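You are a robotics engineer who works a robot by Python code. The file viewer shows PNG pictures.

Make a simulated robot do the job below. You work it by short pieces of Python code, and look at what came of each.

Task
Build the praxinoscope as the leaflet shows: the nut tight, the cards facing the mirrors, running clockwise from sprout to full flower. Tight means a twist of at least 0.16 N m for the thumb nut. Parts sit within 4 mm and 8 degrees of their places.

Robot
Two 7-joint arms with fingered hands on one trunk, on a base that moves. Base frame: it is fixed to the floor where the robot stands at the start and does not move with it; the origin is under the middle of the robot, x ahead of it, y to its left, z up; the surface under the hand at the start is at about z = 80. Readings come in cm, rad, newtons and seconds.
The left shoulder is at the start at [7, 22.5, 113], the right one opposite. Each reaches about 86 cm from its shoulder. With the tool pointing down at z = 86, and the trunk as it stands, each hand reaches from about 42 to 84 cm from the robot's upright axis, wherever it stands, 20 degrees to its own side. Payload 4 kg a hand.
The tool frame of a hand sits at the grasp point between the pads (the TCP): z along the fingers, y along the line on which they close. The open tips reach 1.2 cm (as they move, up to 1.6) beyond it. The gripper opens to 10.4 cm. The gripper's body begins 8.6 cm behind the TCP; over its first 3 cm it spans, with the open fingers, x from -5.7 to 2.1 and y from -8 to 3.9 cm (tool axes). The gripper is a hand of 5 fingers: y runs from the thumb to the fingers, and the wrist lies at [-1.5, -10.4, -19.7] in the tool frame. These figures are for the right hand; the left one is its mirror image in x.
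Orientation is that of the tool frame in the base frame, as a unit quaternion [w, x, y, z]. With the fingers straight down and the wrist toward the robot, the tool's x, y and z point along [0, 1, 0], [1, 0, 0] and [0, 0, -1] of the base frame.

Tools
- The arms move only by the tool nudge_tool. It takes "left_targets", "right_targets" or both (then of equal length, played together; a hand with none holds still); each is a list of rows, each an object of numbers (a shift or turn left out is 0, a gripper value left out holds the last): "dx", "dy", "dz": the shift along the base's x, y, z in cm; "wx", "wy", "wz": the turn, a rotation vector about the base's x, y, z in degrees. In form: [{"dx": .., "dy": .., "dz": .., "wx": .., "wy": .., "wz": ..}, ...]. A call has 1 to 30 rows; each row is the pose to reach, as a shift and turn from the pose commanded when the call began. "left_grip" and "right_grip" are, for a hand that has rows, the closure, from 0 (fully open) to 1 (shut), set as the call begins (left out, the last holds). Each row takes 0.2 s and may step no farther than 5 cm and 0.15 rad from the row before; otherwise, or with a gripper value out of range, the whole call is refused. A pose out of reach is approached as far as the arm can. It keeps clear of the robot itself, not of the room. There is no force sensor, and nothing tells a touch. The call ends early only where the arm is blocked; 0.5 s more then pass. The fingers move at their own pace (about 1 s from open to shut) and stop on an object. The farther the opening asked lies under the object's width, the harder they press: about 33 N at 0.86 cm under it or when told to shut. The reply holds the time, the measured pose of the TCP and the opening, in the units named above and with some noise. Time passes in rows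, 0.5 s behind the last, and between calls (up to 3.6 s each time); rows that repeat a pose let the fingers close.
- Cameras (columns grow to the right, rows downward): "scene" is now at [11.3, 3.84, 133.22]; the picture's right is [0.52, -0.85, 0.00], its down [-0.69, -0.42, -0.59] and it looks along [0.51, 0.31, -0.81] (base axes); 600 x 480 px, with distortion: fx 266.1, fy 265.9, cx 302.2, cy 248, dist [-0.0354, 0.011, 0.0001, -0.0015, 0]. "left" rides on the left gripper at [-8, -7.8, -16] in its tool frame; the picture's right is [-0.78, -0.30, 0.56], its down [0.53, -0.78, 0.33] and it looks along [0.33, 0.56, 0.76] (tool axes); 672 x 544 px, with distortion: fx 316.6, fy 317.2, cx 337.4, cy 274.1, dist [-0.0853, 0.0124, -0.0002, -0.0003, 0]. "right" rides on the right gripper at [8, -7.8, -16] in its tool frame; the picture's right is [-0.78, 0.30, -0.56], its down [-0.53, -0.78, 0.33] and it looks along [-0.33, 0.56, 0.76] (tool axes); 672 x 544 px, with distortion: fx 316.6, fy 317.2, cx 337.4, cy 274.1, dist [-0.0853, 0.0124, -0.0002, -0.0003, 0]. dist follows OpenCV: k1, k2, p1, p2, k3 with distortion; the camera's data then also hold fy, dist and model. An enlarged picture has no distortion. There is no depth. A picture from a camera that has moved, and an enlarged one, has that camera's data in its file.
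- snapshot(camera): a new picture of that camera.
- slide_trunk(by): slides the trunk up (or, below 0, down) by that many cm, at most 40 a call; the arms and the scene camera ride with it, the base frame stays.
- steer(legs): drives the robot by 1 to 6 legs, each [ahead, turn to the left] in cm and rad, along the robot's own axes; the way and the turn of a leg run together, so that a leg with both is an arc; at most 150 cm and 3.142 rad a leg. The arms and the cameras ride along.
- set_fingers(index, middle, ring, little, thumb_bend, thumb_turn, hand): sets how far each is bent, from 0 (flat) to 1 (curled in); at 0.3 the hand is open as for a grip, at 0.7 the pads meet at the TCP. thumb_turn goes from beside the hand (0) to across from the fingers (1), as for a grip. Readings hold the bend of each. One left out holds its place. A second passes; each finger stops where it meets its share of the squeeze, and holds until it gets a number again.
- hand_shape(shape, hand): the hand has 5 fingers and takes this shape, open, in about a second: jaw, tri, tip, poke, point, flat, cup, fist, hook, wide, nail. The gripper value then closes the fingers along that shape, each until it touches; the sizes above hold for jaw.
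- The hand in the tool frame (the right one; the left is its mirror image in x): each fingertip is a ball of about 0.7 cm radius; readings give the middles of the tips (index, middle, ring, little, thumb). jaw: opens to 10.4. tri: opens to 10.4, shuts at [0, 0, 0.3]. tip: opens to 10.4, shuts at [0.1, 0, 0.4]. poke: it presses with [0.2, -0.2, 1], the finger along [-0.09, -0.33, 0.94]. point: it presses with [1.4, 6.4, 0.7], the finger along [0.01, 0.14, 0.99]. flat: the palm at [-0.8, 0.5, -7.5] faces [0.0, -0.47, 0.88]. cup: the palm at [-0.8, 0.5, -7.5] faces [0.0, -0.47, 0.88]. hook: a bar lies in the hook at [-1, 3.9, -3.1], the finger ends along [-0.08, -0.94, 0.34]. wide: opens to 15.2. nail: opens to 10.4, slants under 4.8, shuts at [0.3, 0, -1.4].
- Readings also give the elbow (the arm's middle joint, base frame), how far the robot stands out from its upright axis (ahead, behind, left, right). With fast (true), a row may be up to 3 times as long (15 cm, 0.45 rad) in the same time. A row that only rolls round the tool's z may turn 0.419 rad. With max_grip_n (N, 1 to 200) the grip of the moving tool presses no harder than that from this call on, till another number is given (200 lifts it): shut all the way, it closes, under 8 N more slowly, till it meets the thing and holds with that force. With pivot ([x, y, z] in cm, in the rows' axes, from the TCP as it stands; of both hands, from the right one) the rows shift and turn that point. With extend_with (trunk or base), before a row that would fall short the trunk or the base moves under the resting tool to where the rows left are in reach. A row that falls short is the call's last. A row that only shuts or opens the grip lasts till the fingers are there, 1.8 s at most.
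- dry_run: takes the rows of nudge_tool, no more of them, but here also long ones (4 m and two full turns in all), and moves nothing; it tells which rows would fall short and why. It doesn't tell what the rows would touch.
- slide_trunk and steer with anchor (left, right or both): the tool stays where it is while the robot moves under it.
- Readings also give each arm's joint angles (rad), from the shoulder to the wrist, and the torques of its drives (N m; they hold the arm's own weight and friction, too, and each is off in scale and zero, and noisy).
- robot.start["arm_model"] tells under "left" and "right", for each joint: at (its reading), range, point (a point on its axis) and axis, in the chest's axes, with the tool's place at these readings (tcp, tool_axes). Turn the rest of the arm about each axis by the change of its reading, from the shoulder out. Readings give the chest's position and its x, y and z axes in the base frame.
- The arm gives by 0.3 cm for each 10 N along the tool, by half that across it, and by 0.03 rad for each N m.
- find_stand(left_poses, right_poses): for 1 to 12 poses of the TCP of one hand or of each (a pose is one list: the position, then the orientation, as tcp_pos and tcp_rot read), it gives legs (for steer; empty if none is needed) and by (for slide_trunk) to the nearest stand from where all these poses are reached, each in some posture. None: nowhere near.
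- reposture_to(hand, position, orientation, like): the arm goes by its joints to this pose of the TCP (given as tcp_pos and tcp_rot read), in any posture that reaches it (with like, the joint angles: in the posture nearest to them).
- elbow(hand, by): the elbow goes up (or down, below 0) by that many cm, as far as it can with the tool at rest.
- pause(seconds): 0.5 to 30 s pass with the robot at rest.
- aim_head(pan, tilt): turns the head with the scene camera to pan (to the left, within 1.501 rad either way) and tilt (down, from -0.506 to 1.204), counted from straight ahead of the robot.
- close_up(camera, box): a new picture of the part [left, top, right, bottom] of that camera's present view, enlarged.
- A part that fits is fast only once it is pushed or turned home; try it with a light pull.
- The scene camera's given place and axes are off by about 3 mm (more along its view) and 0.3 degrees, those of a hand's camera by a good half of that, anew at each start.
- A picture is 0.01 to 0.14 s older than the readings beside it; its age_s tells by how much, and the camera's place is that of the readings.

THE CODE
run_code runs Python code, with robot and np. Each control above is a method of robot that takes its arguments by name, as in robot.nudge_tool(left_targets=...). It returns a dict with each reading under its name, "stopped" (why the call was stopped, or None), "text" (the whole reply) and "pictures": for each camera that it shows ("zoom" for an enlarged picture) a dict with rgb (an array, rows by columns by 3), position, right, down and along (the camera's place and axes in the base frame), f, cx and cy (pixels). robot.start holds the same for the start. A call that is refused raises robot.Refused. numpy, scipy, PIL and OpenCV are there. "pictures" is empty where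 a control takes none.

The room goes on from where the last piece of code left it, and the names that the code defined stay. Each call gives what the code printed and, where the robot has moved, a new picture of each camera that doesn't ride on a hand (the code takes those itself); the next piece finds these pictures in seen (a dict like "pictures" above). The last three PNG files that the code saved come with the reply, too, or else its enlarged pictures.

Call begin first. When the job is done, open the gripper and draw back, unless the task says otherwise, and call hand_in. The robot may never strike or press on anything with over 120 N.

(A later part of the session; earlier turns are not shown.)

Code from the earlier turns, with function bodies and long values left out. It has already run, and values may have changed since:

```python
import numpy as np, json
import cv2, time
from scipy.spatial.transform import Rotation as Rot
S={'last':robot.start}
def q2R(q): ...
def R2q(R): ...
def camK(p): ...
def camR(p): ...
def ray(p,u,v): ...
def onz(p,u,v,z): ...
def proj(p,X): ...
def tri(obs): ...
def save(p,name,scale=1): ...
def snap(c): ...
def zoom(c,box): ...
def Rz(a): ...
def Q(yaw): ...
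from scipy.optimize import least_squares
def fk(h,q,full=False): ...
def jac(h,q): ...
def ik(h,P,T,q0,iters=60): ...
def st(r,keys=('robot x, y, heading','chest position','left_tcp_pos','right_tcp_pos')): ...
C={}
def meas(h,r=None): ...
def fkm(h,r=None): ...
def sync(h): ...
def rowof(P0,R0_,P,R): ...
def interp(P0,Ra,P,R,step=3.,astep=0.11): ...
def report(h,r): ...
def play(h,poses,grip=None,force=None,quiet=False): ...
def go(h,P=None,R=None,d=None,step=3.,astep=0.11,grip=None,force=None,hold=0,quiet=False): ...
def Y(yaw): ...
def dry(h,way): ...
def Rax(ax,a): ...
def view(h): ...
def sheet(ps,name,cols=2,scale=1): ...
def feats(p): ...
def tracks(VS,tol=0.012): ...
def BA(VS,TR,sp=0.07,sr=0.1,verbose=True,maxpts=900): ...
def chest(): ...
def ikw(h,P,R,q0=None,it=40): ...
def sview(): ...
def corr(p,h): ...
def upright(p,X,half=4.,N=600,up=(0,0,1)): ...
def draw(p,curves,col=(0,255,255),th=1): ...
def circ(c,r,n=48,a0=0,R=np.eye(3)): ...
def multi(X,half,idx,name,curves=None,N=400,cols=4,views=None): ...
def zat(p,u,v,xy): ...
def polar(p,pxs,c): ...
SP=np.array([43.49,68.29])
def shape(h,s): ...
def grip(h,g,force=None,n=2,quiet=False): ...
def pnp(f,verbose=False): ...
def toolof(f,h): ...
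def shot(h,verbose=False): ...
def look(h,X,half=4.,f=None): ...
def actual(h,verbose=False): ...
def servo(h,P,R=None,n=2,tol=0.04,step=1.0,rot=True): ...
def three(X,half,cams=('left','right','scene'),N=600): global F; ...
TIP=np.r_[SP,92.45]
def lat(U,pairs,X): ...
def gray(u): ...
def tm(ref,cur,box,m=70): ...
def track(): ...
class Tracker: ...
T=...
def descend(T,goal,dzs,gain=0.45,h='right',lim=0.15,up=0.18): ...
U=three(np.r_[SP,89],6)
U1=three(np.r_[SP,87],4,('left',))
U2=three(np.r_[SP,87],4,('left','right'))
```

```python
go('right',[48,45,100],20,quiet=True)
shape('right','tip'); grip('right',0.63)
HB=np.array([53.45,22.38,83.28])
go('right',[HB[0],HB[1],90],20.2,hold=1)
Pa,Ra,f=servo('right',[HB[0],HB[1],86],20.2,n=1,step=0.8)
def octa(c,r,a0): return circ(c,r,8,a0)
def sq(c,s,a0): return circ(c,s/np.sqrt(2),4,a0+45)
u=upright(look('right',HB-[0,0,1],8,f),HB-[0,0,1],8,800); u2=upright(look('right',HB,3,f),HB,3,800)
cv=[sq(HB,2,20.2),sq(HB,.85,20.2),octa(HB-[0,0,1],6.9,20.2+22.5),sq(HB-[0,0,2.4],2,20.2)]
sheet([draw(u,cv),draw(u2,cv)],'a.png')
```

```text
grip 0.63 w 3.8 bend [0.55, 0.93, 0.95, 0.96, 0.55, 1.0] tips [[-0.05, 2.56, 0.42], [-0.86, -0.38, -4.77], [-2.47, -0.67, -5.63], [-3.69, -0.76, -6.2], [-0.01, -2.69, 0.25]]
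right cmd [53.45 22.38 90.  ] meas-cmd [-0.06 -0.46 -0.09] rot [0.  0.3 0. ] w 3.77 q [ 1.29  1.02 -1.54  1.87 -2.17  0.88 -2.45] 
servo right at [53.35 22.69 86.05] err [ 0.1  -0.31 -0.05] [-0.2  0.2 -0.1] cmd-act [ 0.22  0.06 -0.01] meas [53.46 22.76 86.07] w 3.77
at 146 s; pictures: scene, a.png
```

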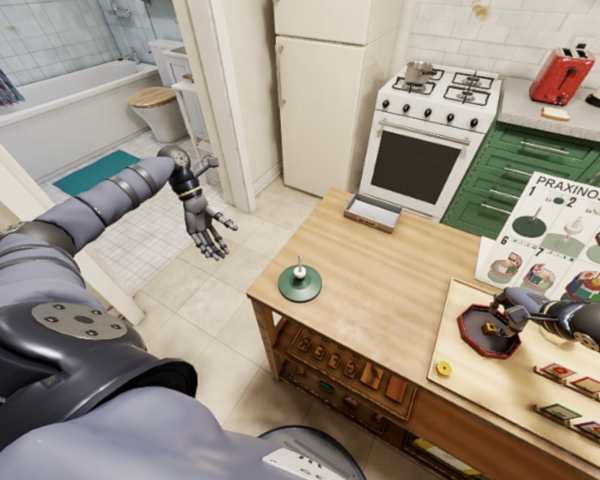

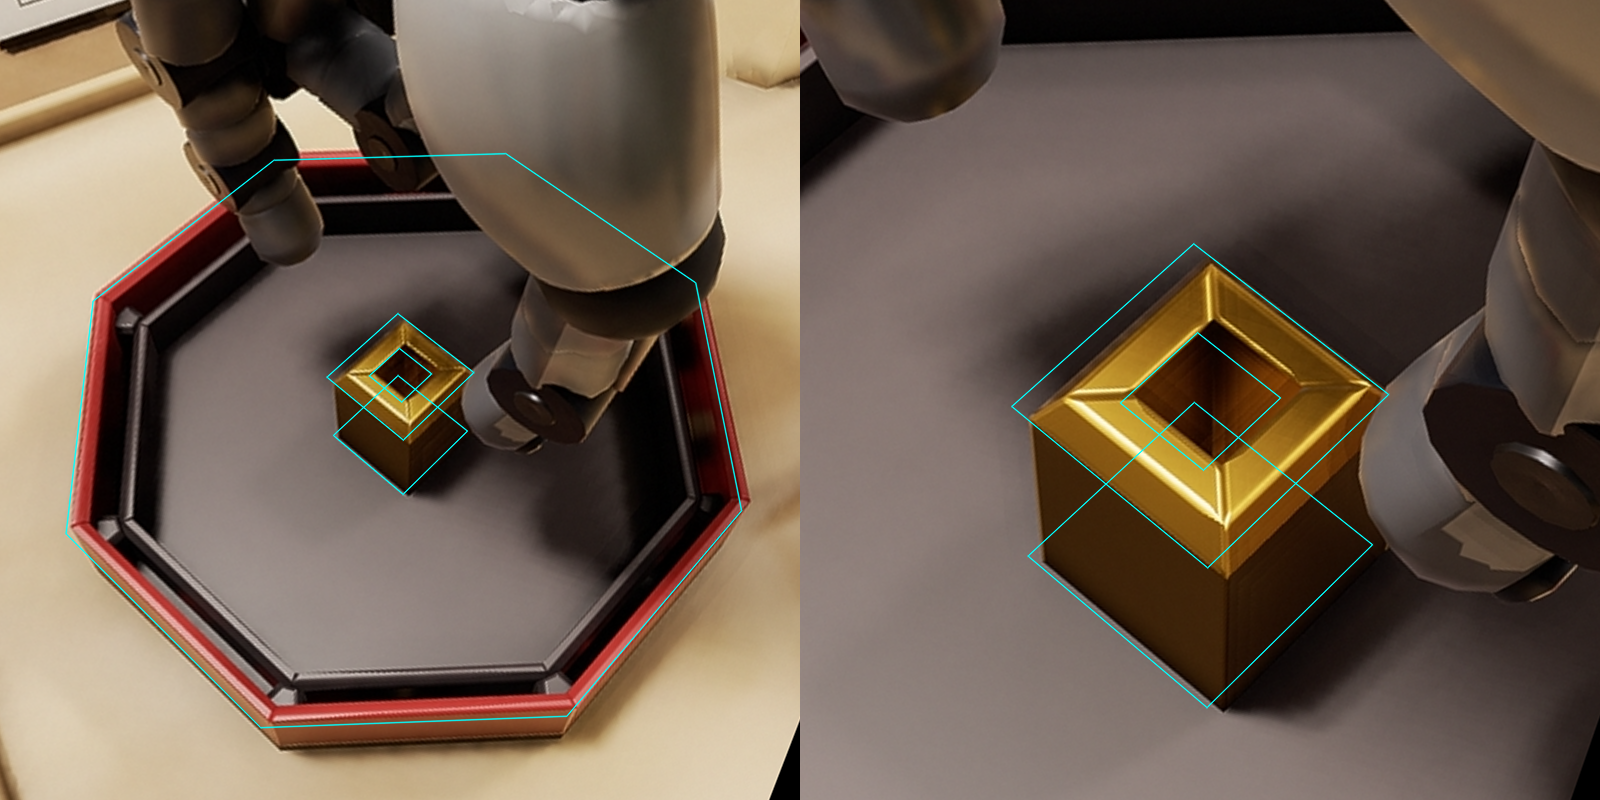

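```python
HB2=onz(u2,415.5,392,83.28);print(HB2)
def servo(h,P,R=None,n=2,tol=0.06,step=1.0,gain=0.5):
    P=np.array(P,float); R=None if R is None else (Y(R) if np.isscalar(R) else R)
    for k in range(n+1):
        Pa,Ra,f=actual(h); e=P-Pa; dR=np.eye(3) if R is None else R@Ra.T
        w=Rot.from_matrix(dR).as_rotvec(degrees=True)
        if (np.linalg.norm(e)<tol and np.linalg.norm(w)<0.6) or k==n: break
        if np.linalg.norm(w)<0.6: dR=np.eye(3)
        e=np.where(np.abs(e)<0.2,e*gain,e-np.sign(e)*0.05)
        go(h,C[h][0]+e,dR@C[h][1],step=step,hold=2,quiet=True)
    print('servo',h,'at',np.round(Pa,2),'err',np.round(P-Pa,2),np.round(w,1),'cmd-act',np.round(C[h][0]-Pa,2),'meas',meas(h)[0],'w',S['last'][h+'_grip_width'])
    return Pa,Ra,f
Pa,Ra,f=servo('right',[HB2[0],HB2[1],84.2],20.2,n=2,step=0.6)
u1=upright(look('right',HB2,3,f),HB2,3,600)
Pa,Ra,f=servo('right',[HB2[0],HB2[1],82.6],20.2,n=3,step=0.5)
u2=upright(look('right',HB2,3,f),HB2,3,600)
cv=[sq(HB2,1.6,20.2),sq(HB2,.85,20.2)]
sheet([draw(u1,cv),draw(u2,cv)],'a.png')
```

```text
[53.46  22.244 83.28 ]
servo right at [53.46 22.35 84.15] err [ 0.   -0.1   0.05] [-0.2  0.2  0.1] cmd-act [ 0.11 -0.06  0.05] meas [53.5  22.33 84.1 ] w 3.77
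servo right at [53.46 22.28 82.56] err [ 0.   -0.03  0.04] [-0.2  0.2  0.1] cmd-act [ 0.11 -0.06  0.07] meas [53.47 22.32 82.56] w 3.77
at 151 s; pictures: scene, a.png
```

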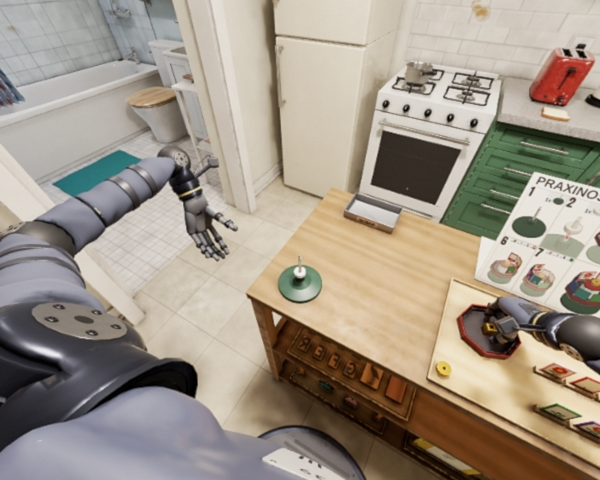

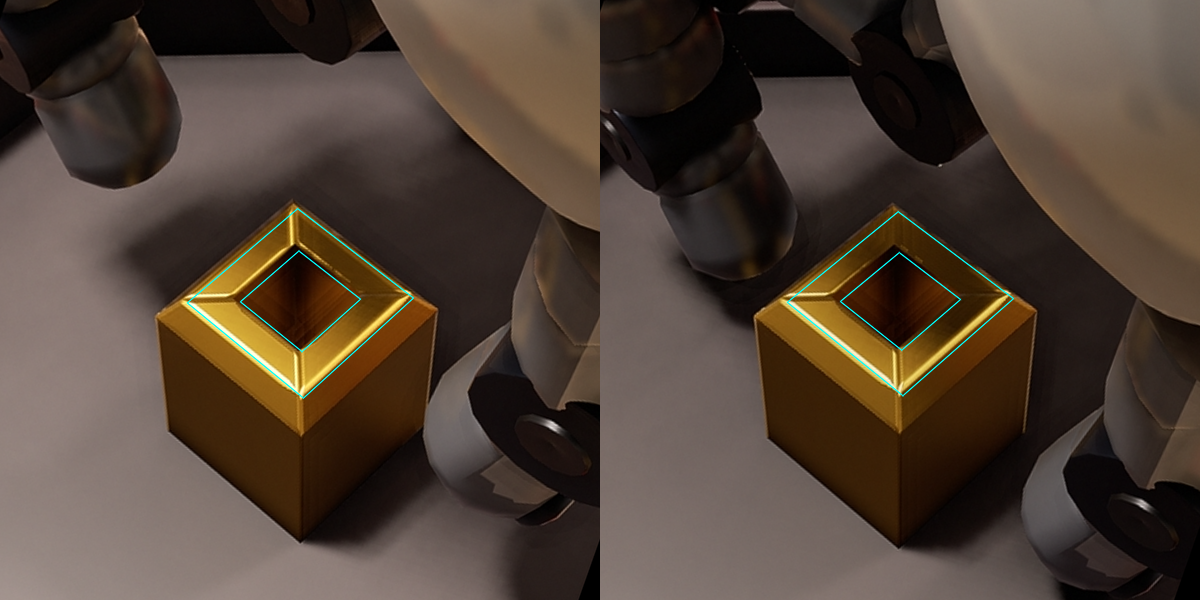

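```python
grip('right',1.0,force=14,n=6)
Pa,Ra,f=actual('right');print(Pa)
u1=upright(look('right',HB2,8,f),HB2,8,800)
def drumcv(c,a,R=np.eye(3)):
    c=np.array(c); return [circ(c,1.6/2**.5,4,a+45,R),circ(c,.85/2**.5,4,a+45,R),circ(c-R@[0,0,1.0],6.9,8,a+22.5,R)]
u1=draw(u1,drumcv(HB2,20.2)); off=Ra.T@(HB2-Pa); print(off)
go('right',d=[0,0,4],step=0.6,hold=2)
Pa,Ra,f=actual('right');print(Pa,S['last']['right_fingertips'])
X=Pa+Ra@off;u2=draw(upright(look('right',X,8,f),X,8,800),drumcv(X,20.2))
sheet([u1,u2],'a.png')
```

```text
grip 1.0 w 1.53 bend [0.65, 1.0, 1.0, 1.0, 0.63, 1.0] tips [[0.06, 1.27, 0.35], [-0.8, -0.3, -5.77], [-2.49, -0.6, -6.57], [-3.63, -0.57, -7.0], [-0.04, -1.56, 0.35]]
[53.44  22.249 82.555]
[-0.008  0.02  -0.725]
right cmd [53.56 22.22 86.62] meas-cmd [-0.04 -0.01  0.07] rot [ 0.1  0.1 -0. ] w 1.53 q [ 1.24  1.   -1.57  1.83 -2.25  0.81 -2.41] 
[53.482 22.202 86.599] [[0.06, 1.27, 0.35], [-0.93, -0.23, -5.88], [-2.51, -0.5, -6.62], [-3.72, -0.48, -6.98], [-0.04, -1.56, 0.35]]
at 155 s; pictures: scene, a.png
```

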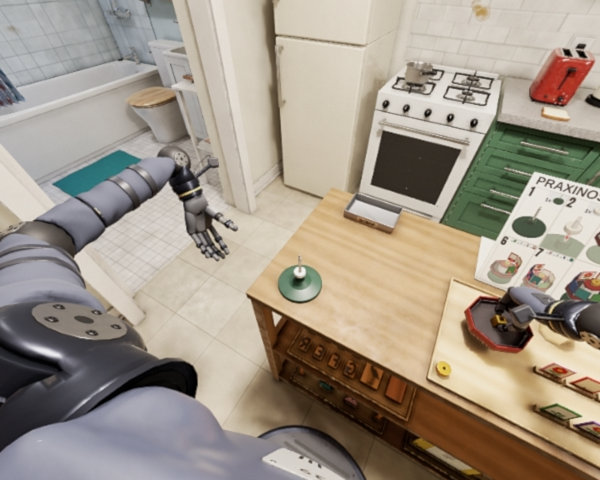

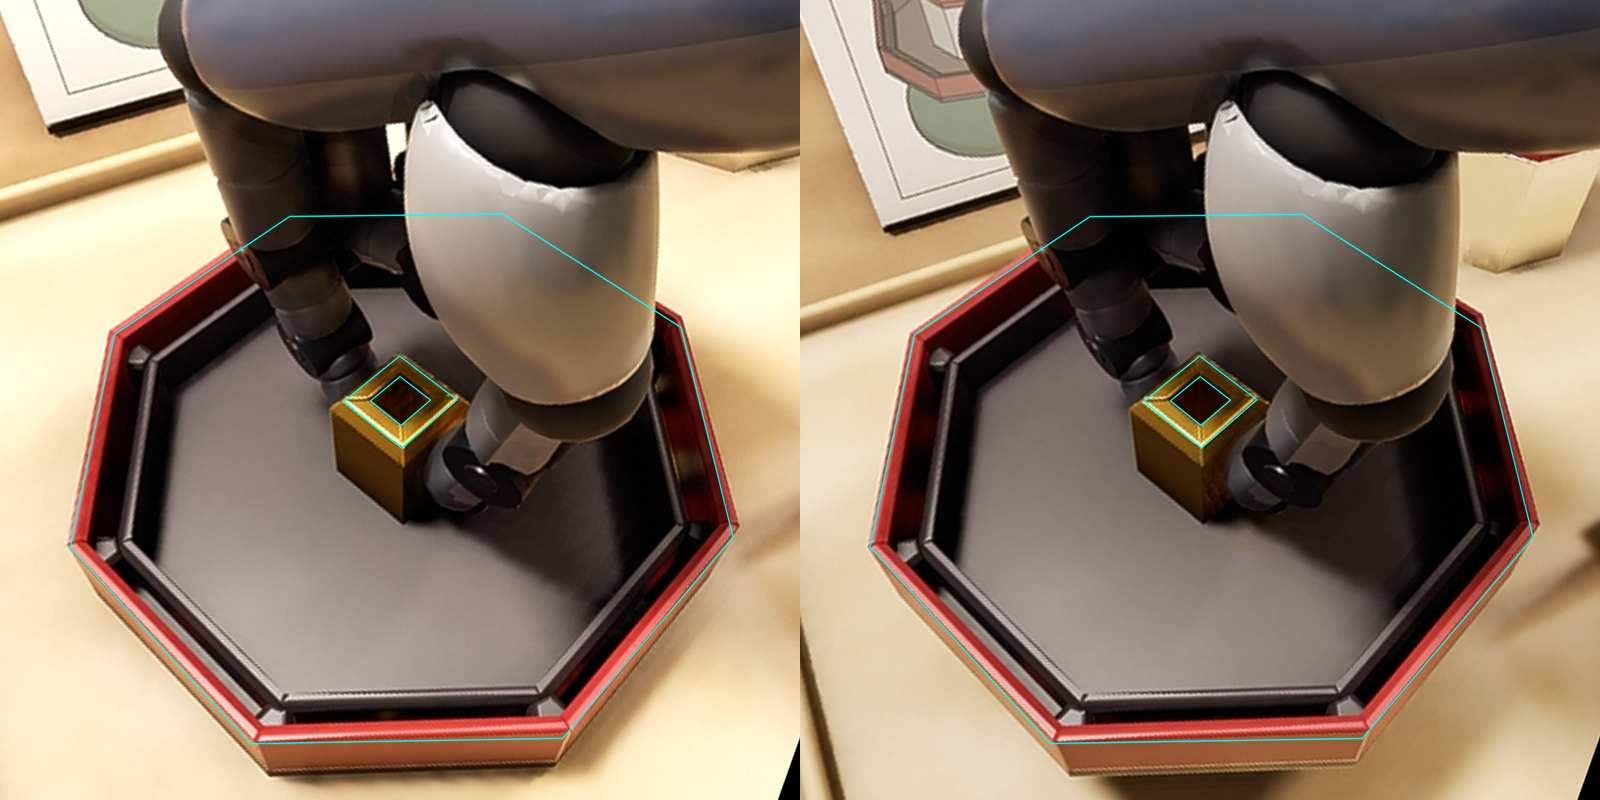

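```python
go('right',[53,24,99],20,step=2,quiet=True)
go('right',[45,60,99],35,step=2.5,quiet=True)
go('right',[SP[0]+.1,SP[1],95.5],35,step=1.2,hold=3)
X=np.r_[SP,94.5];U=three(X,8,N=640)
Pa,Ra=toolof(F['right'],'right');Hb=Pa+Ra@off;print(Pa,Hb)
sheet([draw(u,drumcv(Hb,35)+[[TIP,np.r_[SP,85]]]) for u in U],'a.png',3)
X=np.r_[SP,95];U=three(X,3.2);sheet([draw(u,[[TIP+[0,0,5],np.r_[SP,85]]]) for u in U],'b.png',3)
```

```text
right cmd [43.59 68.29 95.5 ] meas-cmd [-0.11  0.2   0.08] rot [ 0.1  0.1 -0.3] w 1.45 q [ 1.46 -0.18 -1.6   1.44 -2.26  1.25 -2.  ] 
[43.633 68.473 95.502] [43.654 68.478 96.226]
at 163 s; pictures: scene, a.png, b.png
```

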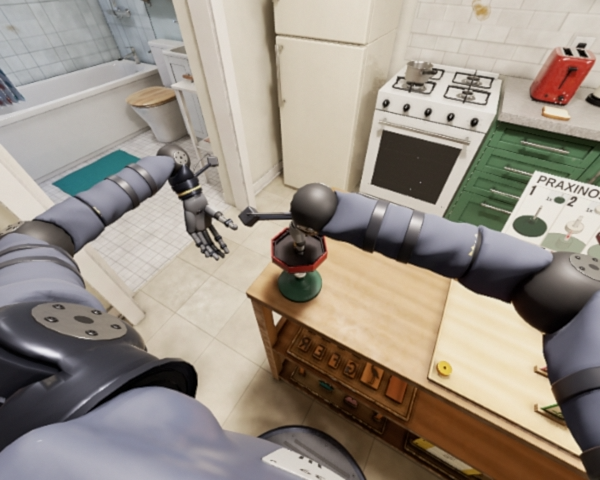

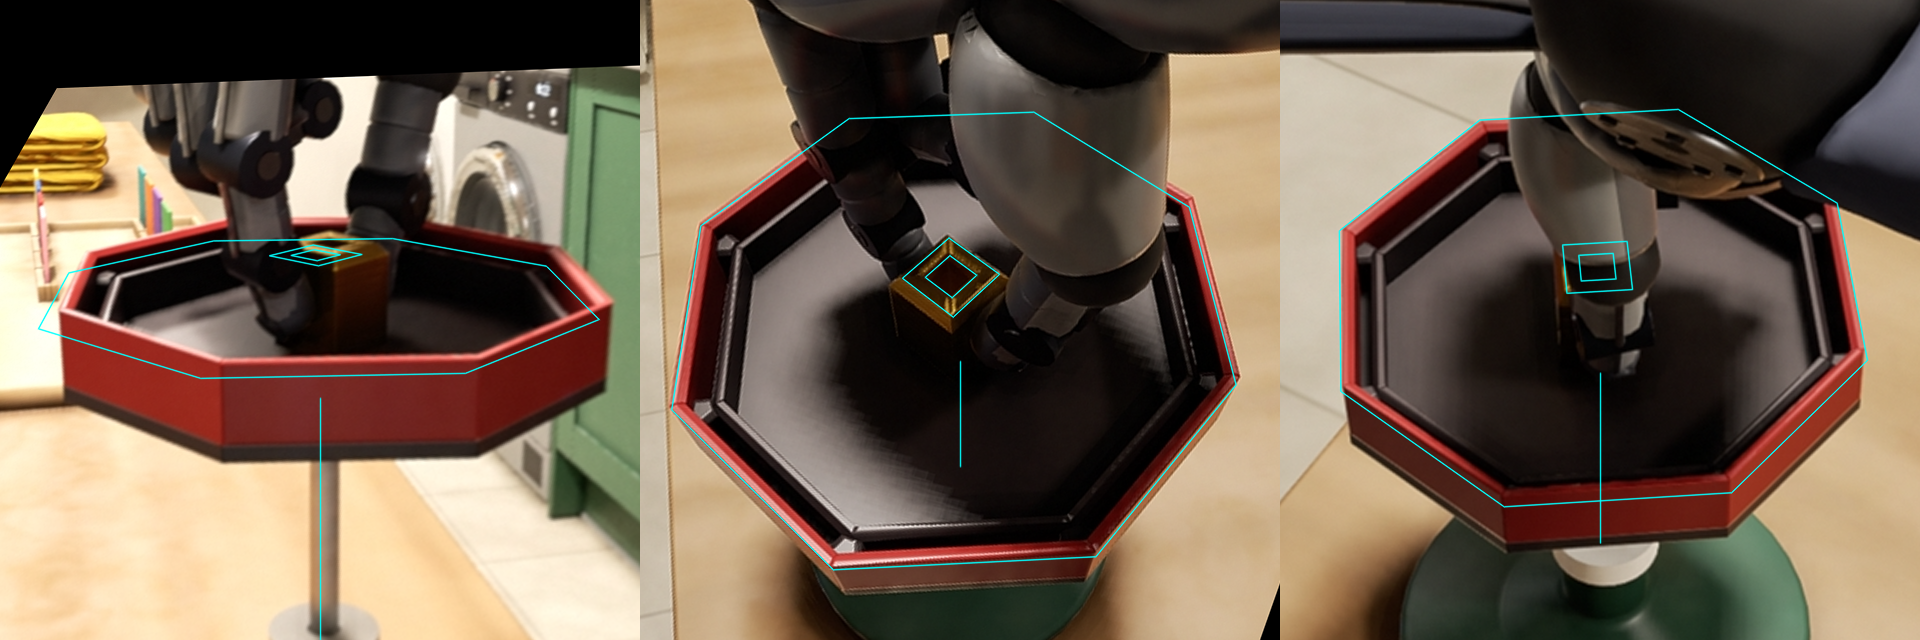

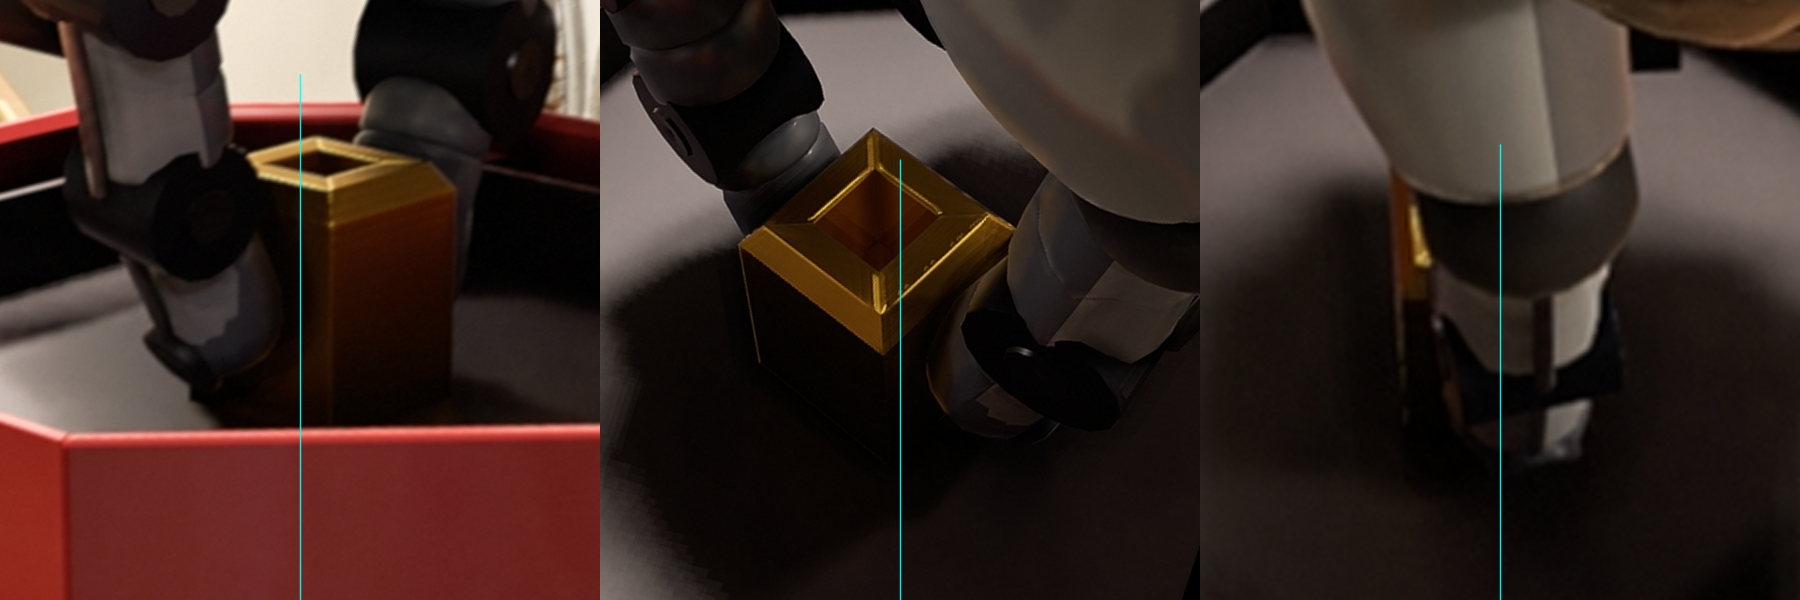

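```python
from scipy.ndimage import map_coordinates, gaussian_filter
def redness(u):
    a=gaussian_filter(np.asarray(u['rgb']).astype(float),(0.8,0.8,0)); return (a[...,0]-a[...,1])/(a[...,0]+a[...,1]+25)
def pj(u,X):
    Xc=(np.atleast_2d(X)-u['position'])@camR(u).T; return Xc[:,:2]/Xc[:,2:]*u['f']+[u['cx'],u['cy']]
def poseR(x): return Rot.from_rotvec([x[3],x[4],0],degrees=True).as_matrix()@Rz(x[5])
def octa_edges(x,u,n=14):
    """x: cx,cy,cz(red bottom),tiltx,tilty,yaw(face normal),Rout,H,bevel. -> list of (param point fn data)"""
    R=poseR(x); cam=R.T@(u['position']-x[:3]); ap=x[6]*np.cos(np.pi/8); out=[]
    vis=[cam[:2]@[np.cos(k*np.pi/4),np.sin(k*np.pi/4)]>ap for k in range(8)]
    for k in range(8):
        for t in np.linspace(0.12,0.88,n): out.append((k,t,0 if vis[k] else 1,0))
        if vis[k]!=vis[(k+1)%8]:
            for t in np.linspace(0.2,0.8,n//2): out.append((k,1.,t,1))
    return np.array(out)
def octa_pts(x,E,dt=0):
    k,t,s,ty=E.T; t=t+dt*(ty==0); s=s+dt*(ty==1); a0=k*np.pi/4-np.pi/8;a1=a0+np.pi/4
    r=x[6]-x[8]*((ty==0)&(s>0.5))
    L=np.c_[r*((1-t)*np.cos(a0)+t*np.cos(a1)),r*((1-t)*np.sin(a0)+t*np.sin(a1)),s*x[7]]
    return x[:3]+L@poseR(x).T
def fitocta(Us,x0,free,ranges=(22,12,6,4),chan=redness,thr=0.12,verbose=True):
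    x=np.array(x0,float); chs=[chan(u) for u in Us]; free=list(free)
    for rg in ranges:
        data=[]
        for u,ch in zip(Us,chs):
            E=octa_edges(x,u); p=pj(u,octa_pts(x,E)); t=pj(u,octa_pts(x,E,0.01))-p; t/=np.linalg.norm(t,axis=1)[:,None]
            n=np.c_[-t[:,1],t[:,0]]; c=pj(u,x[:3]+[0,0,x[7]/2]); n*=np.sign(((p-c)*n).sum(1))[:,None]
            s=np.arange(-rg-3,rg+3.01,0.5); q=p[:,None]+s[None,:,None]*n[:,None]
            v=map_coordinates(ch,[q[...,1],q[...,0]],order=1,mode='constant',cval=np.nan)
            g=v[:,:-8]-v[:,8:]; sm=s[4:-4]; g=np.nan_to_num(g)
            g=g*(np.nan_to_num(v[:,:-8])>0.2)*(np.nan_to_num(v[:,8:],nan=1)<0.25)
            j=g.argmax(1); gm=g.max(1); w=np.clip(g-0.6*gm[:,None],0,None)*(np.abs(sm[None]-sm[j][:,None])<3)
            off_=(w*sm).sum(1)/(w.sum(1)+1e-9); ok=gm>thr
            data.append((u,E[ok],(p+off_[:,None]*n)[ok],n[ok]))
        def res(y):
            z=x.copy(); z[free]=y; return np.concatenate([((pj(u,octa_pts(z,E))-q)*n).sum(1) for u,E,q,n in data if len(E)])
        s=least_squares(res,x[free],loss='cauchy',f_scale=max(0.7,rg/8)); x[free]=s.x
    r=res(x[free])
    if verbose: print('fit',np.round(x,2),'n',[len(d[1]) for d in data],'med',np.round(np.median(np.abs(r)),2))
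    return x,data
def octacv(x):
    R=poseR(np.r_[x[:5],0]); return [circ(x[:3],x[6],8,x[5]+22.5,R),circ(x[:3]+R@[0,0,x[7]],x[6]-x[8],8,x[5]+22.5,R)]
def showfit(Us,x,data,name,extra=[]):
    ims=[]
    for u,d in zip(Us,data):
        q=draw(u,octacv(x)+extra)
        for a in d[2]: cv2.circle(q['rgb'],(int(round(a[0])),int(round(a[1]))),1,(255,255,0),-1)
        ims.append(q)
    sheet(ims,name,len(ims))
X=np.r_[SP,94.5];U=three(X,8.5,N=640)
xd,data=fitocta(U,[43.25,68.5,94.0,0,0,35,6.87,1.6,0.1],range(8))
showfit(U,xd,data,'a.png',[[TIP,np.r_[SP,85]]])
```

```text
fit [43.38 68.43 93.81 -0.99  0.26 35.91  6.71  1.97  0.1 ] n [106, 62, 92] med 1.42
at 163 s; pictures: a.png
```

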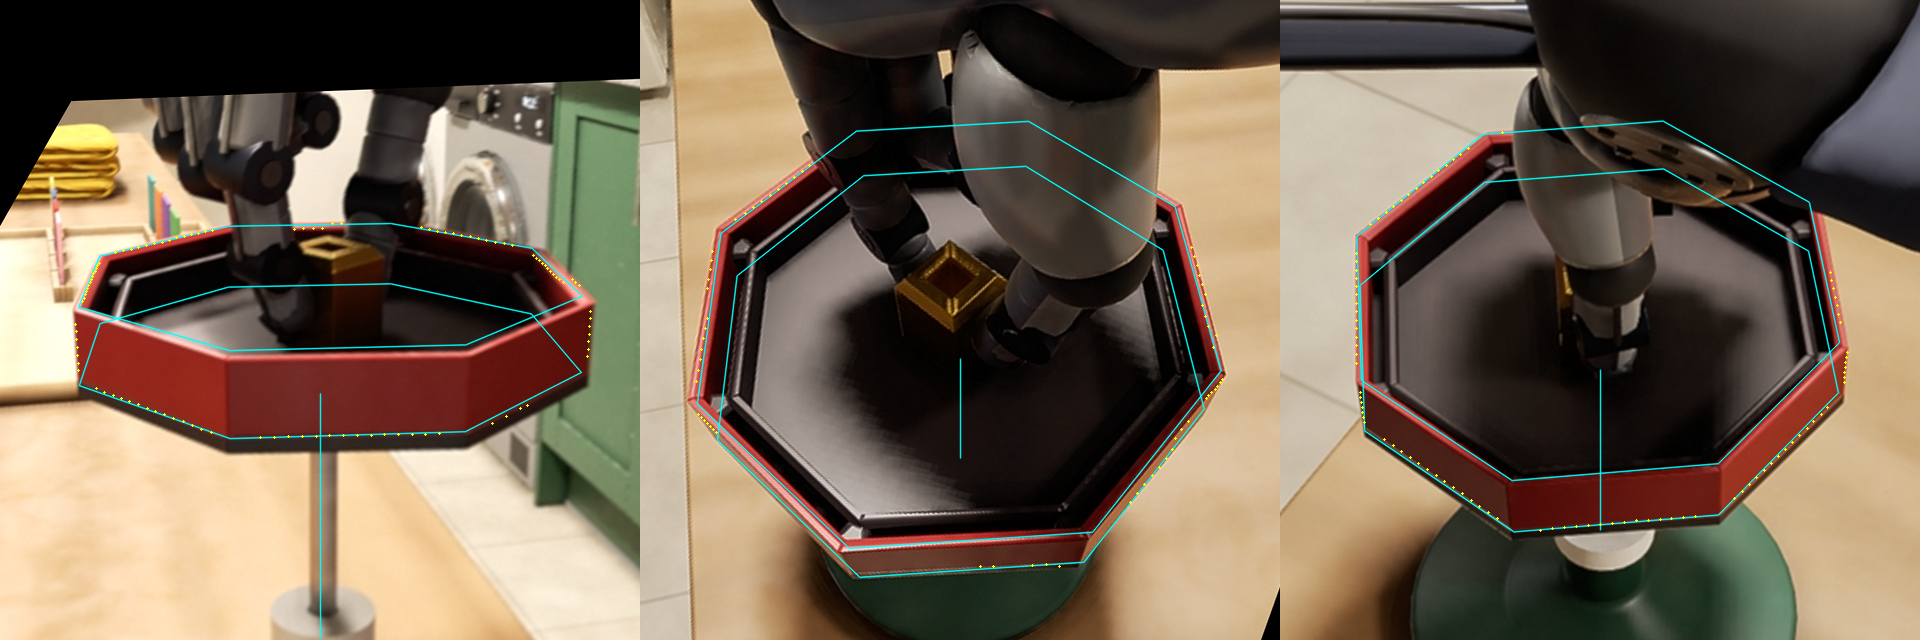

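```python
def fitocta(Us,x0,free,ranges=(22,12,6,4),chan=redness,thr=0.12,verbose=True,so=4.,o0=None):
    x=np.array(x0,float); chs=[chan(u) for u in Us]; free=list(free); nf=len(free); o=np.zeros((len(Us),2)) if o0 is None else o0.copy()
    for rg in ranges:
        data=[]
        for i,(u,ch) in enumerate(zip(Us,chs)):
            E=octa_edges(x,u); p=pj(u,octa_pts(x,E)); t=pj(u,octa_pts(x,E,0.01))-p; t/=np.linalg.norm(t,axis=1)[:,None]
            n=np.c_[-t[:,1],t[:,0]]; c=pj(u,x[:3]+[0,0,x[7]/2]); n*=np.sign(((p-c)*n).sum(1))[:,None]; p=p+o[i]
            s=np.arange(-rg-3,rg+3.01,0.5); q=p[:,None]+s[None,:,None]*n[:,None]
            v=map_coordinates(ch,[q[...,1],q[...,0]],order=1,mode='constant',cval=np.nan)
            g=v[:,:-8]-v[:,8:]; sm=s[4:-4]; g=np.nan_to_num(g)
            g=g*(np.nan_to_num(v[:,:-8])>0.2)*(np.nan_to_num(v[:,8:],nan=1)<0.25)
            j=g.argmax(1); gm=g.max(1); w=np.clip(g-0.6*gm[:,None],0,None)*(np.abs(sm[None]-sm[j][:,None])<3)
            off_=(w*sm).sum(1)/(w.sum(1)+1e-9); ok=gm>thr
            data.append((u,E[ok],(p+off_[:,None]*n)[ok],n[ok]))
        def res(y):
            z=x.copy(); z[free]=y[:nf]; oo=y[nf:].reshape(-1,2)
            return np.concatenate([((pj(u,octa_pts(z,E))+oo[i]-q)*n).sum(1) for i,(u,E,q,n) in enumerate(data) if len(E)]+[oo.ravel()/so])
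        s=least_squares(res,np.r_[x[free],o.ravel()],loss='cauchy',f_scale=max(0.7,rg/8)); x[free]=s.x[:nf]; o=s.x[nf:].reshape(-1,2)
    if verbose: print('fit',np.round(x,2),'off',np.round(o.ravel(),1),'n',[len(d[1]) for d in data],'med',np.round(np.median(np.abs(s.fun)),2))
    return x,data,o
def shifted(u,o):
    q=dict(u);q['cx']=u['cx']+o[0];q['cy']=u['cy']+o[1];return q
xd,data,o=fitocta(U,[43.3,68.45,93.9,0,0,35.5,6.8,1.85,0.05],range(9))
showfit([shifted(u,a) for u,a in zip(U,o)],xd,data,'a.png',[[TIP,np.r_[SP,85]]])
hb=xd[:3]-poseR(xd)@[0,0,0.3]
print([pj(u,hb)[0]+a for u,a in zip(U,o)])
X=np.r_[SP,86];U2=[upright(look(h,X,3,F[h]),X,3) for h in ['left','scene']]
sheet([draw(u,[circ(np.r_[SP,85.88],1.5),circ(np.r_[SP,85.03],1.5)]) for u in U2],'b.png')
```

```text
fit [43.86 68.29 93.82 -1.5   0.13 34.67  6.77  1.8  -0.04] off [ 24.6  -2.    0.2   4.5 -10.1   8. ] n [112, 78, 99] med 0.35
[array([331.116, 354.173]), array([317.547, 332.498]), array([317.124, 343.064])]
at 163 s; pictures: a.png, b.png
```

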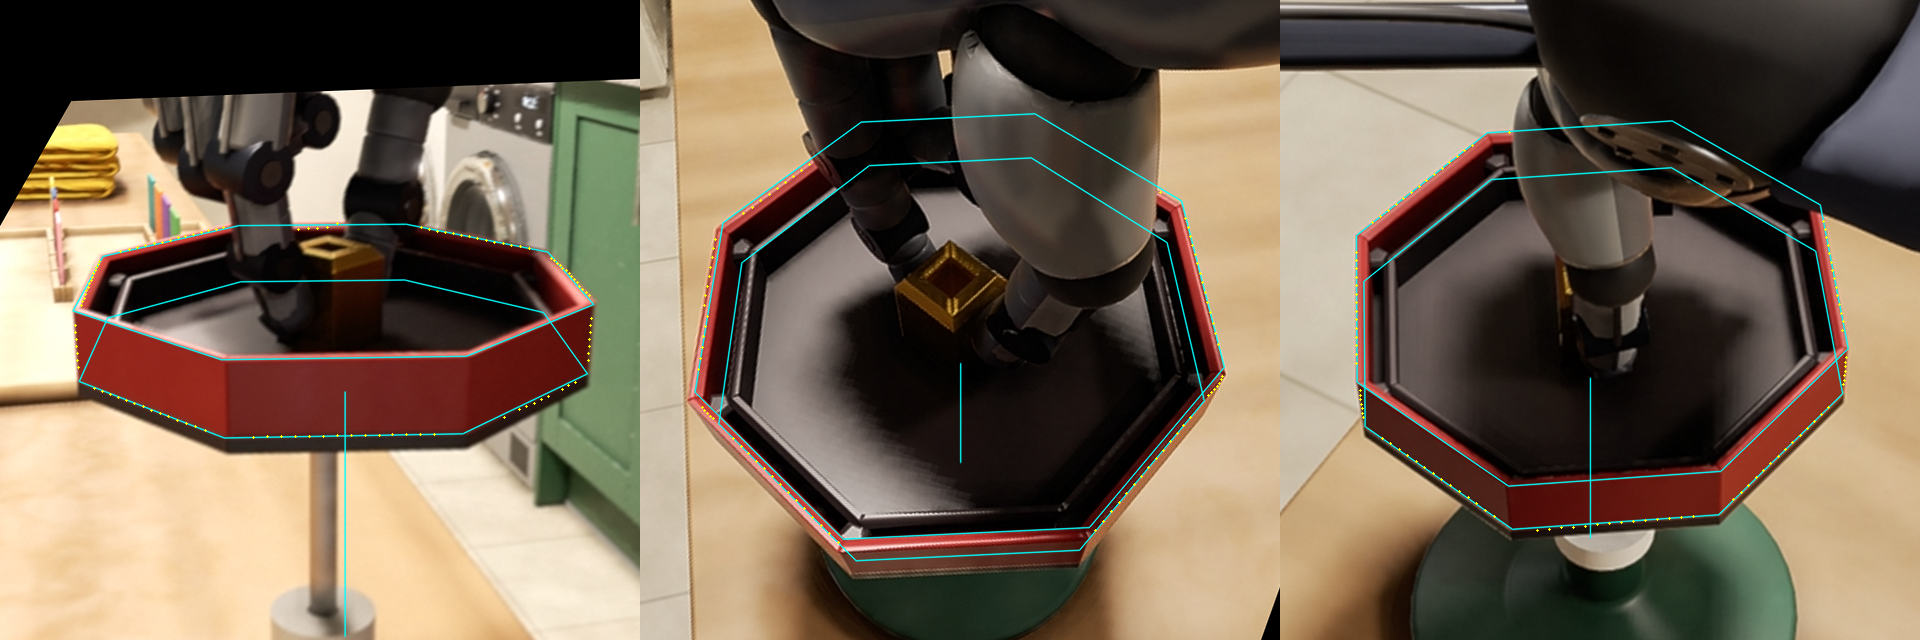

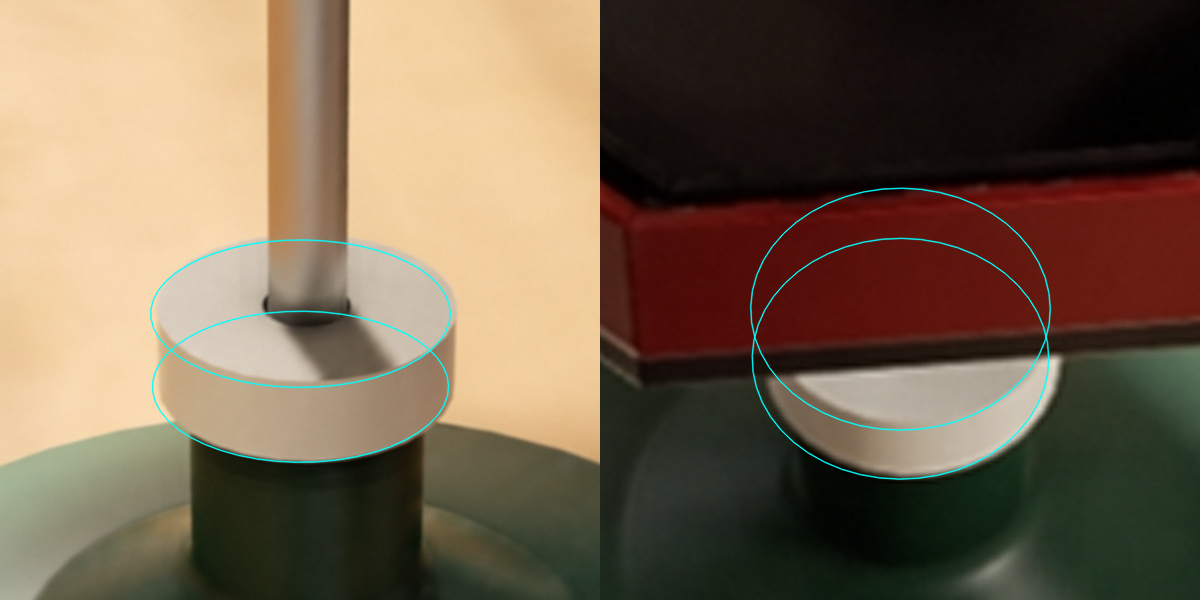

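```python
FX={}
for h,u,d in [('left',U2[0],0.075),('scene',U2[1],0.13)]:
    FX[h]=dict(F[h]); FX[h]['position']=F[h]['position']-d*u['right']
def three(X,half,cams=('left','right','scene'),N=600):
    global F
    F={h:(FX[h] if h in FX else shot(h)) for h in cams}
    return [upright(look(h,X,half,F[h]),X,half,N) for h in cams]
def pivot(h,pt,dR,d=(0,0,0),step=0.3,hold=2):
    P,R=C[h]; go(h,pt+dR@(P-pt)+np.array(d),dR@R,step=step,hold=hold,quiet=True)
def measdrum(x0,name=None,free=range(6),cams=('left','right','scene')):
    global U
    U=three(np.r_[SP,x0[2]+0.7],8.5,cams,N=640)
    x,data,o=fitocta(U,x0,free,so=1.0,ranges=(14,8,5,4))
    hb=x[:3]-poseR(x)@[0,0,0.3]
    e=lat(U,[((pj(u,hb)[0]+a)[0],320) for u,a in zip(U,o)],hb)
    if name: showfit([shifted(u,a) for u,a in zip(U,o)],x,data,name,[[TIP,np.r_[SP,85]]])
    return x,e
xd[:2]=SP+[-.2,.11]; xd[6:9]=[6.79,1.8,-0.03]
xd,e=measdrum(xd,free=range(8))
pivot('right',np.r_[SP,93.5],Rax([1,0,0],1.3),[0.15,-0.09,-0.4])
xd[:3]+=[.15,-.09,-.4];xd[3]+=1.3
xd,e=measdrum(xd,'a.png',free=range(8))
```

```text
fit [43.77 68.3  93.75 -1.53  0.18 34.6   6.78  1.78 -0.03] off [ 17.9  -4.8  -0.2   0.2 -12.7   4.1] n [112, 78, 99] med 0.35
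offset [-0.192  0.12 ] res [ 0.005 -0.005  0.007]
fit [43.91 68.07 93.32 -0.38  0.39 35.13  6.78  1.79 -0.03] off [ 16.6  -6.6  -0.1   0.1 -11.1   3.4] n [112, 79, 99] med 0.38
offset [-0.027 -0.139] res [ 0.004 -0.004  0.006]
at 164 s; pictures: scene, a.png
```

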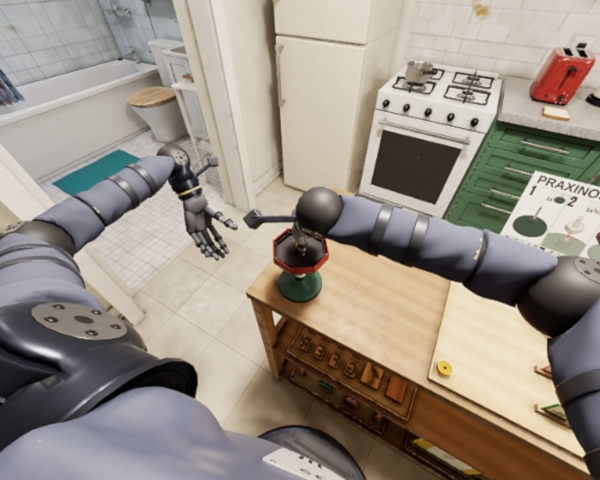

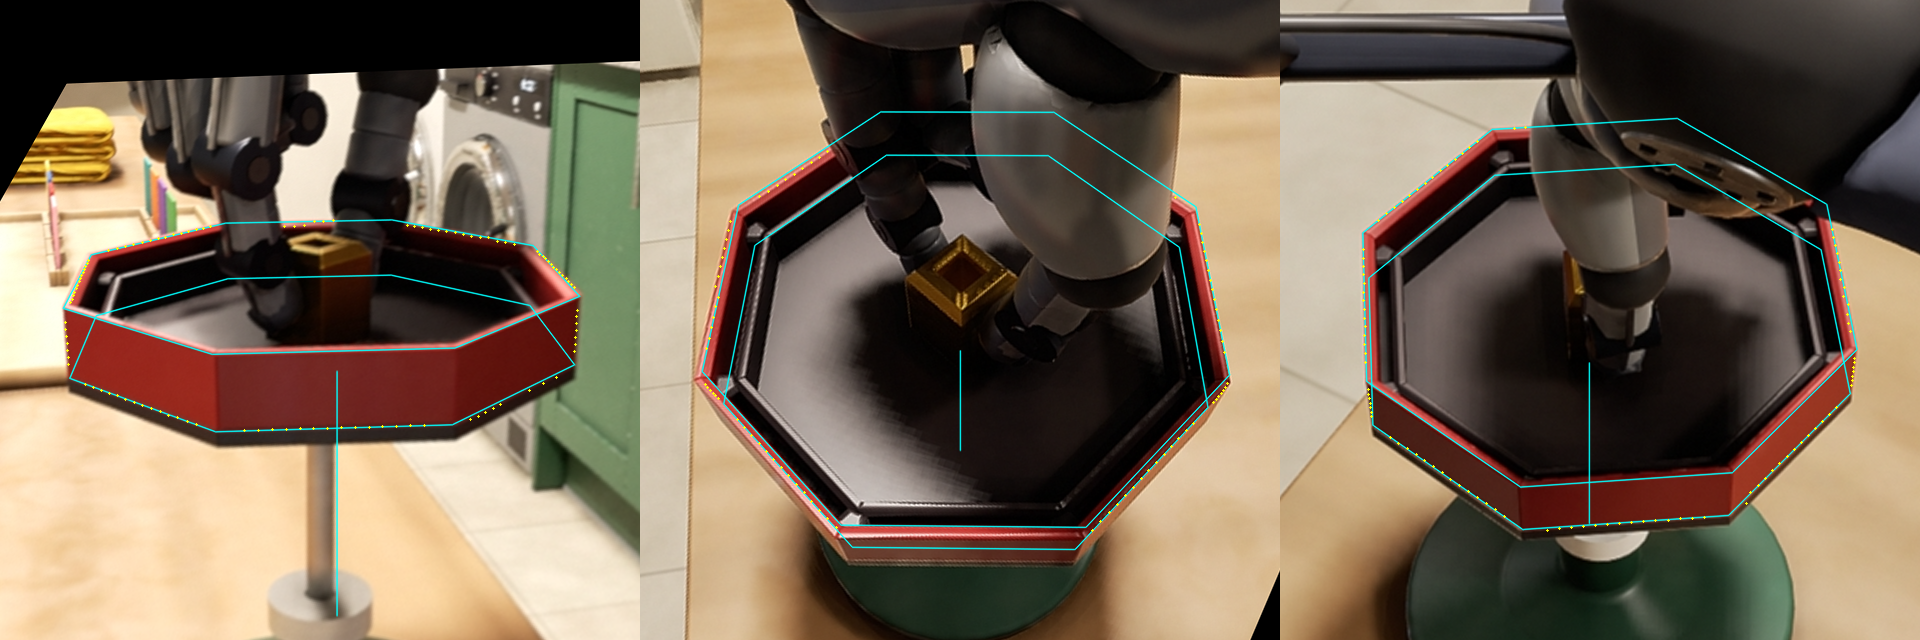

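```python
def measdrum(x0,name=None,free=range(6),cams=('left','scene')):
    global U
    U=three(np.r_[SP,x0[2]+0.7],8.5,cams,N=640)
    x,data,o=fitocta(U,x0,free,so=0.3,ranges=(12,8,5,4),verbose=False)
    if name: showfit([shifted(u,a) for u,a in zip(U,o)],x,data,name,[[TIP,np.r_[SP,85]]])
    return x,x[:2]-SP
xd[:2]=SP+e
xd,e=measdrum(xd);print(np.round(xd,2),e)
def stepdrum(dzs,lim=0.1,gain=0.45):
    global xd,e
    for dz in dzs:
        d=np.r_[-gain*e,dz if np.linalg.norm(e)<lim else 0]
        go('right',d=d,step=0.25,hold=2,quiet=True); x0=xd.copy(); x0[:3]+=d
        xd,e=measdrum(x0,'a.png'); print('d',np.round(d,2),'z %.2f'%xd[2],'miss',np.round(xd[:3]-x0[:3],2),'e',np.round(e,2),'tilt',np.round(xd[3:6],1),S['last']['right_joint torques'][:4])
        if xd[2]-x0[2]>0.15: print('held up?'); break
stepdrum([0,-0.3,-0.3,-0.3,-0.3])
```

```text
[43.72 68.29 93.27 -0.24  0.08 35.14  6.78  1.79 -0.03] [0.228 0.004]
d [-0.1 -0.   0. ] z 93.31 miss [-0.02 -0.02  0.04] e [ 0.11 -0.02] tilt [-0.3  0.1 35.1] [16.34, 0.11, 8.1, 0.46]
d [-0.05  0.01  0.  ] z 93.25 miss [-0.05  0.06 -0.06] e [0.01 0.05] tilt [-0.3  0.  35.1] [16.43, -0.64, 8.97, 0.51]
d [-0.   -0.02 -0.3 ] z 93.02 miss [-0.01 -0.01  0.07] e [-0.    0.02] tilt [-0.4  0.1 35.2] [16.19, -0.2, 8.29, 0.78]
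d [ 0.   -0.01 -0.3 ] z 92.66 miss [-0.01  0.04 -0.06] e [-0.01  0.05] tilt [-0.3  0.1 35.2] [15.26, -0.2, 8.11, 0.38]
d [ 0.01 -0.02 -0.3 ] z 92.41 miss [ 0.05 -0.03  0.05] e [ 0.04 -0.  ] tilt [-0.3  0.3 35.1] [15.55, -1.15, 8.13, 0.34]
at 168 s; pictures: scene, a.png
```

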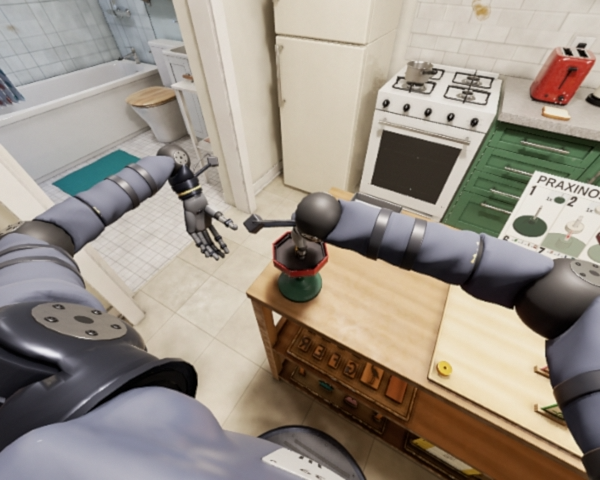

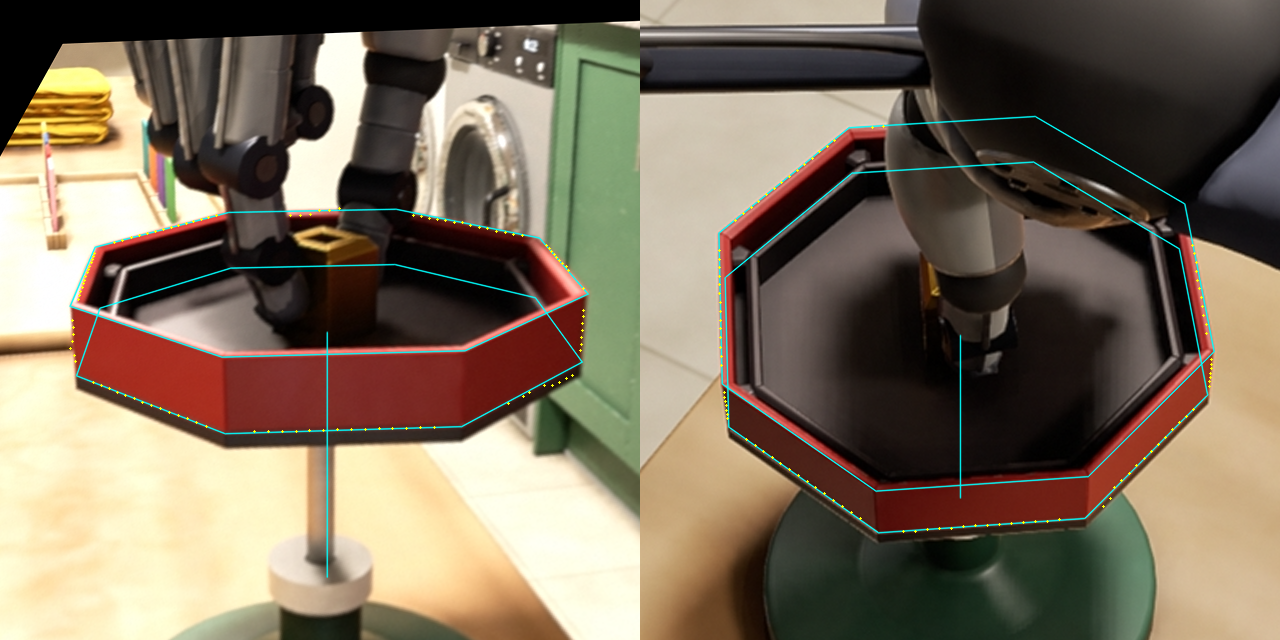

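```python
def measdrum(x0,name=None,free=range(6),cams=('left','scene')):
    global U
    U=three(np.r_[SP,x0[2]+0.7],8.5,cams,N=640)
    x,data,o=fitocta(U,x0,free,so=5,ranges=(14,8,5,4),verbose=False)
    hb=x[:3]-poseR(x)@[0,0,0.3]
    X,er=tri([(u,*(pj(u,hb)[0]+a)) for u,a in zip(U,o)])
    e=lat(U,[((pj(u,hb)[0]+a)[0],320) for u,a in zip(U,o)],hb)
    if name: showfit([shifted(u,a) for u,a in zip(U,o)],x,data,name)
    x[:2]=SP+e; x[2]=X[2]+0.3
    return x,e
xd,e=measdrum(xd,'a.png');print(np.round(xd,2),e)
X=np.r_[SP,87];U2=three(X,4,('left',))+three(np.r_[SP,81],7,('scene',))
sheet([draw(u,[circ(np.r_[SP,85.88],1.5),circ(np.r_[SP,80.8],5.5),[TIP,np.r_[SP,85]]]) for u in U2],'b.png')
```

```text
offset [-0.182 -0.125] res [-0.  0.]
[43.31 68.16 92.66 -0.6   0.3  35.01  6.78  1.79 -0.03] [-0.182 -0.125]
at 168 s; pictures: a.png, b.png
```

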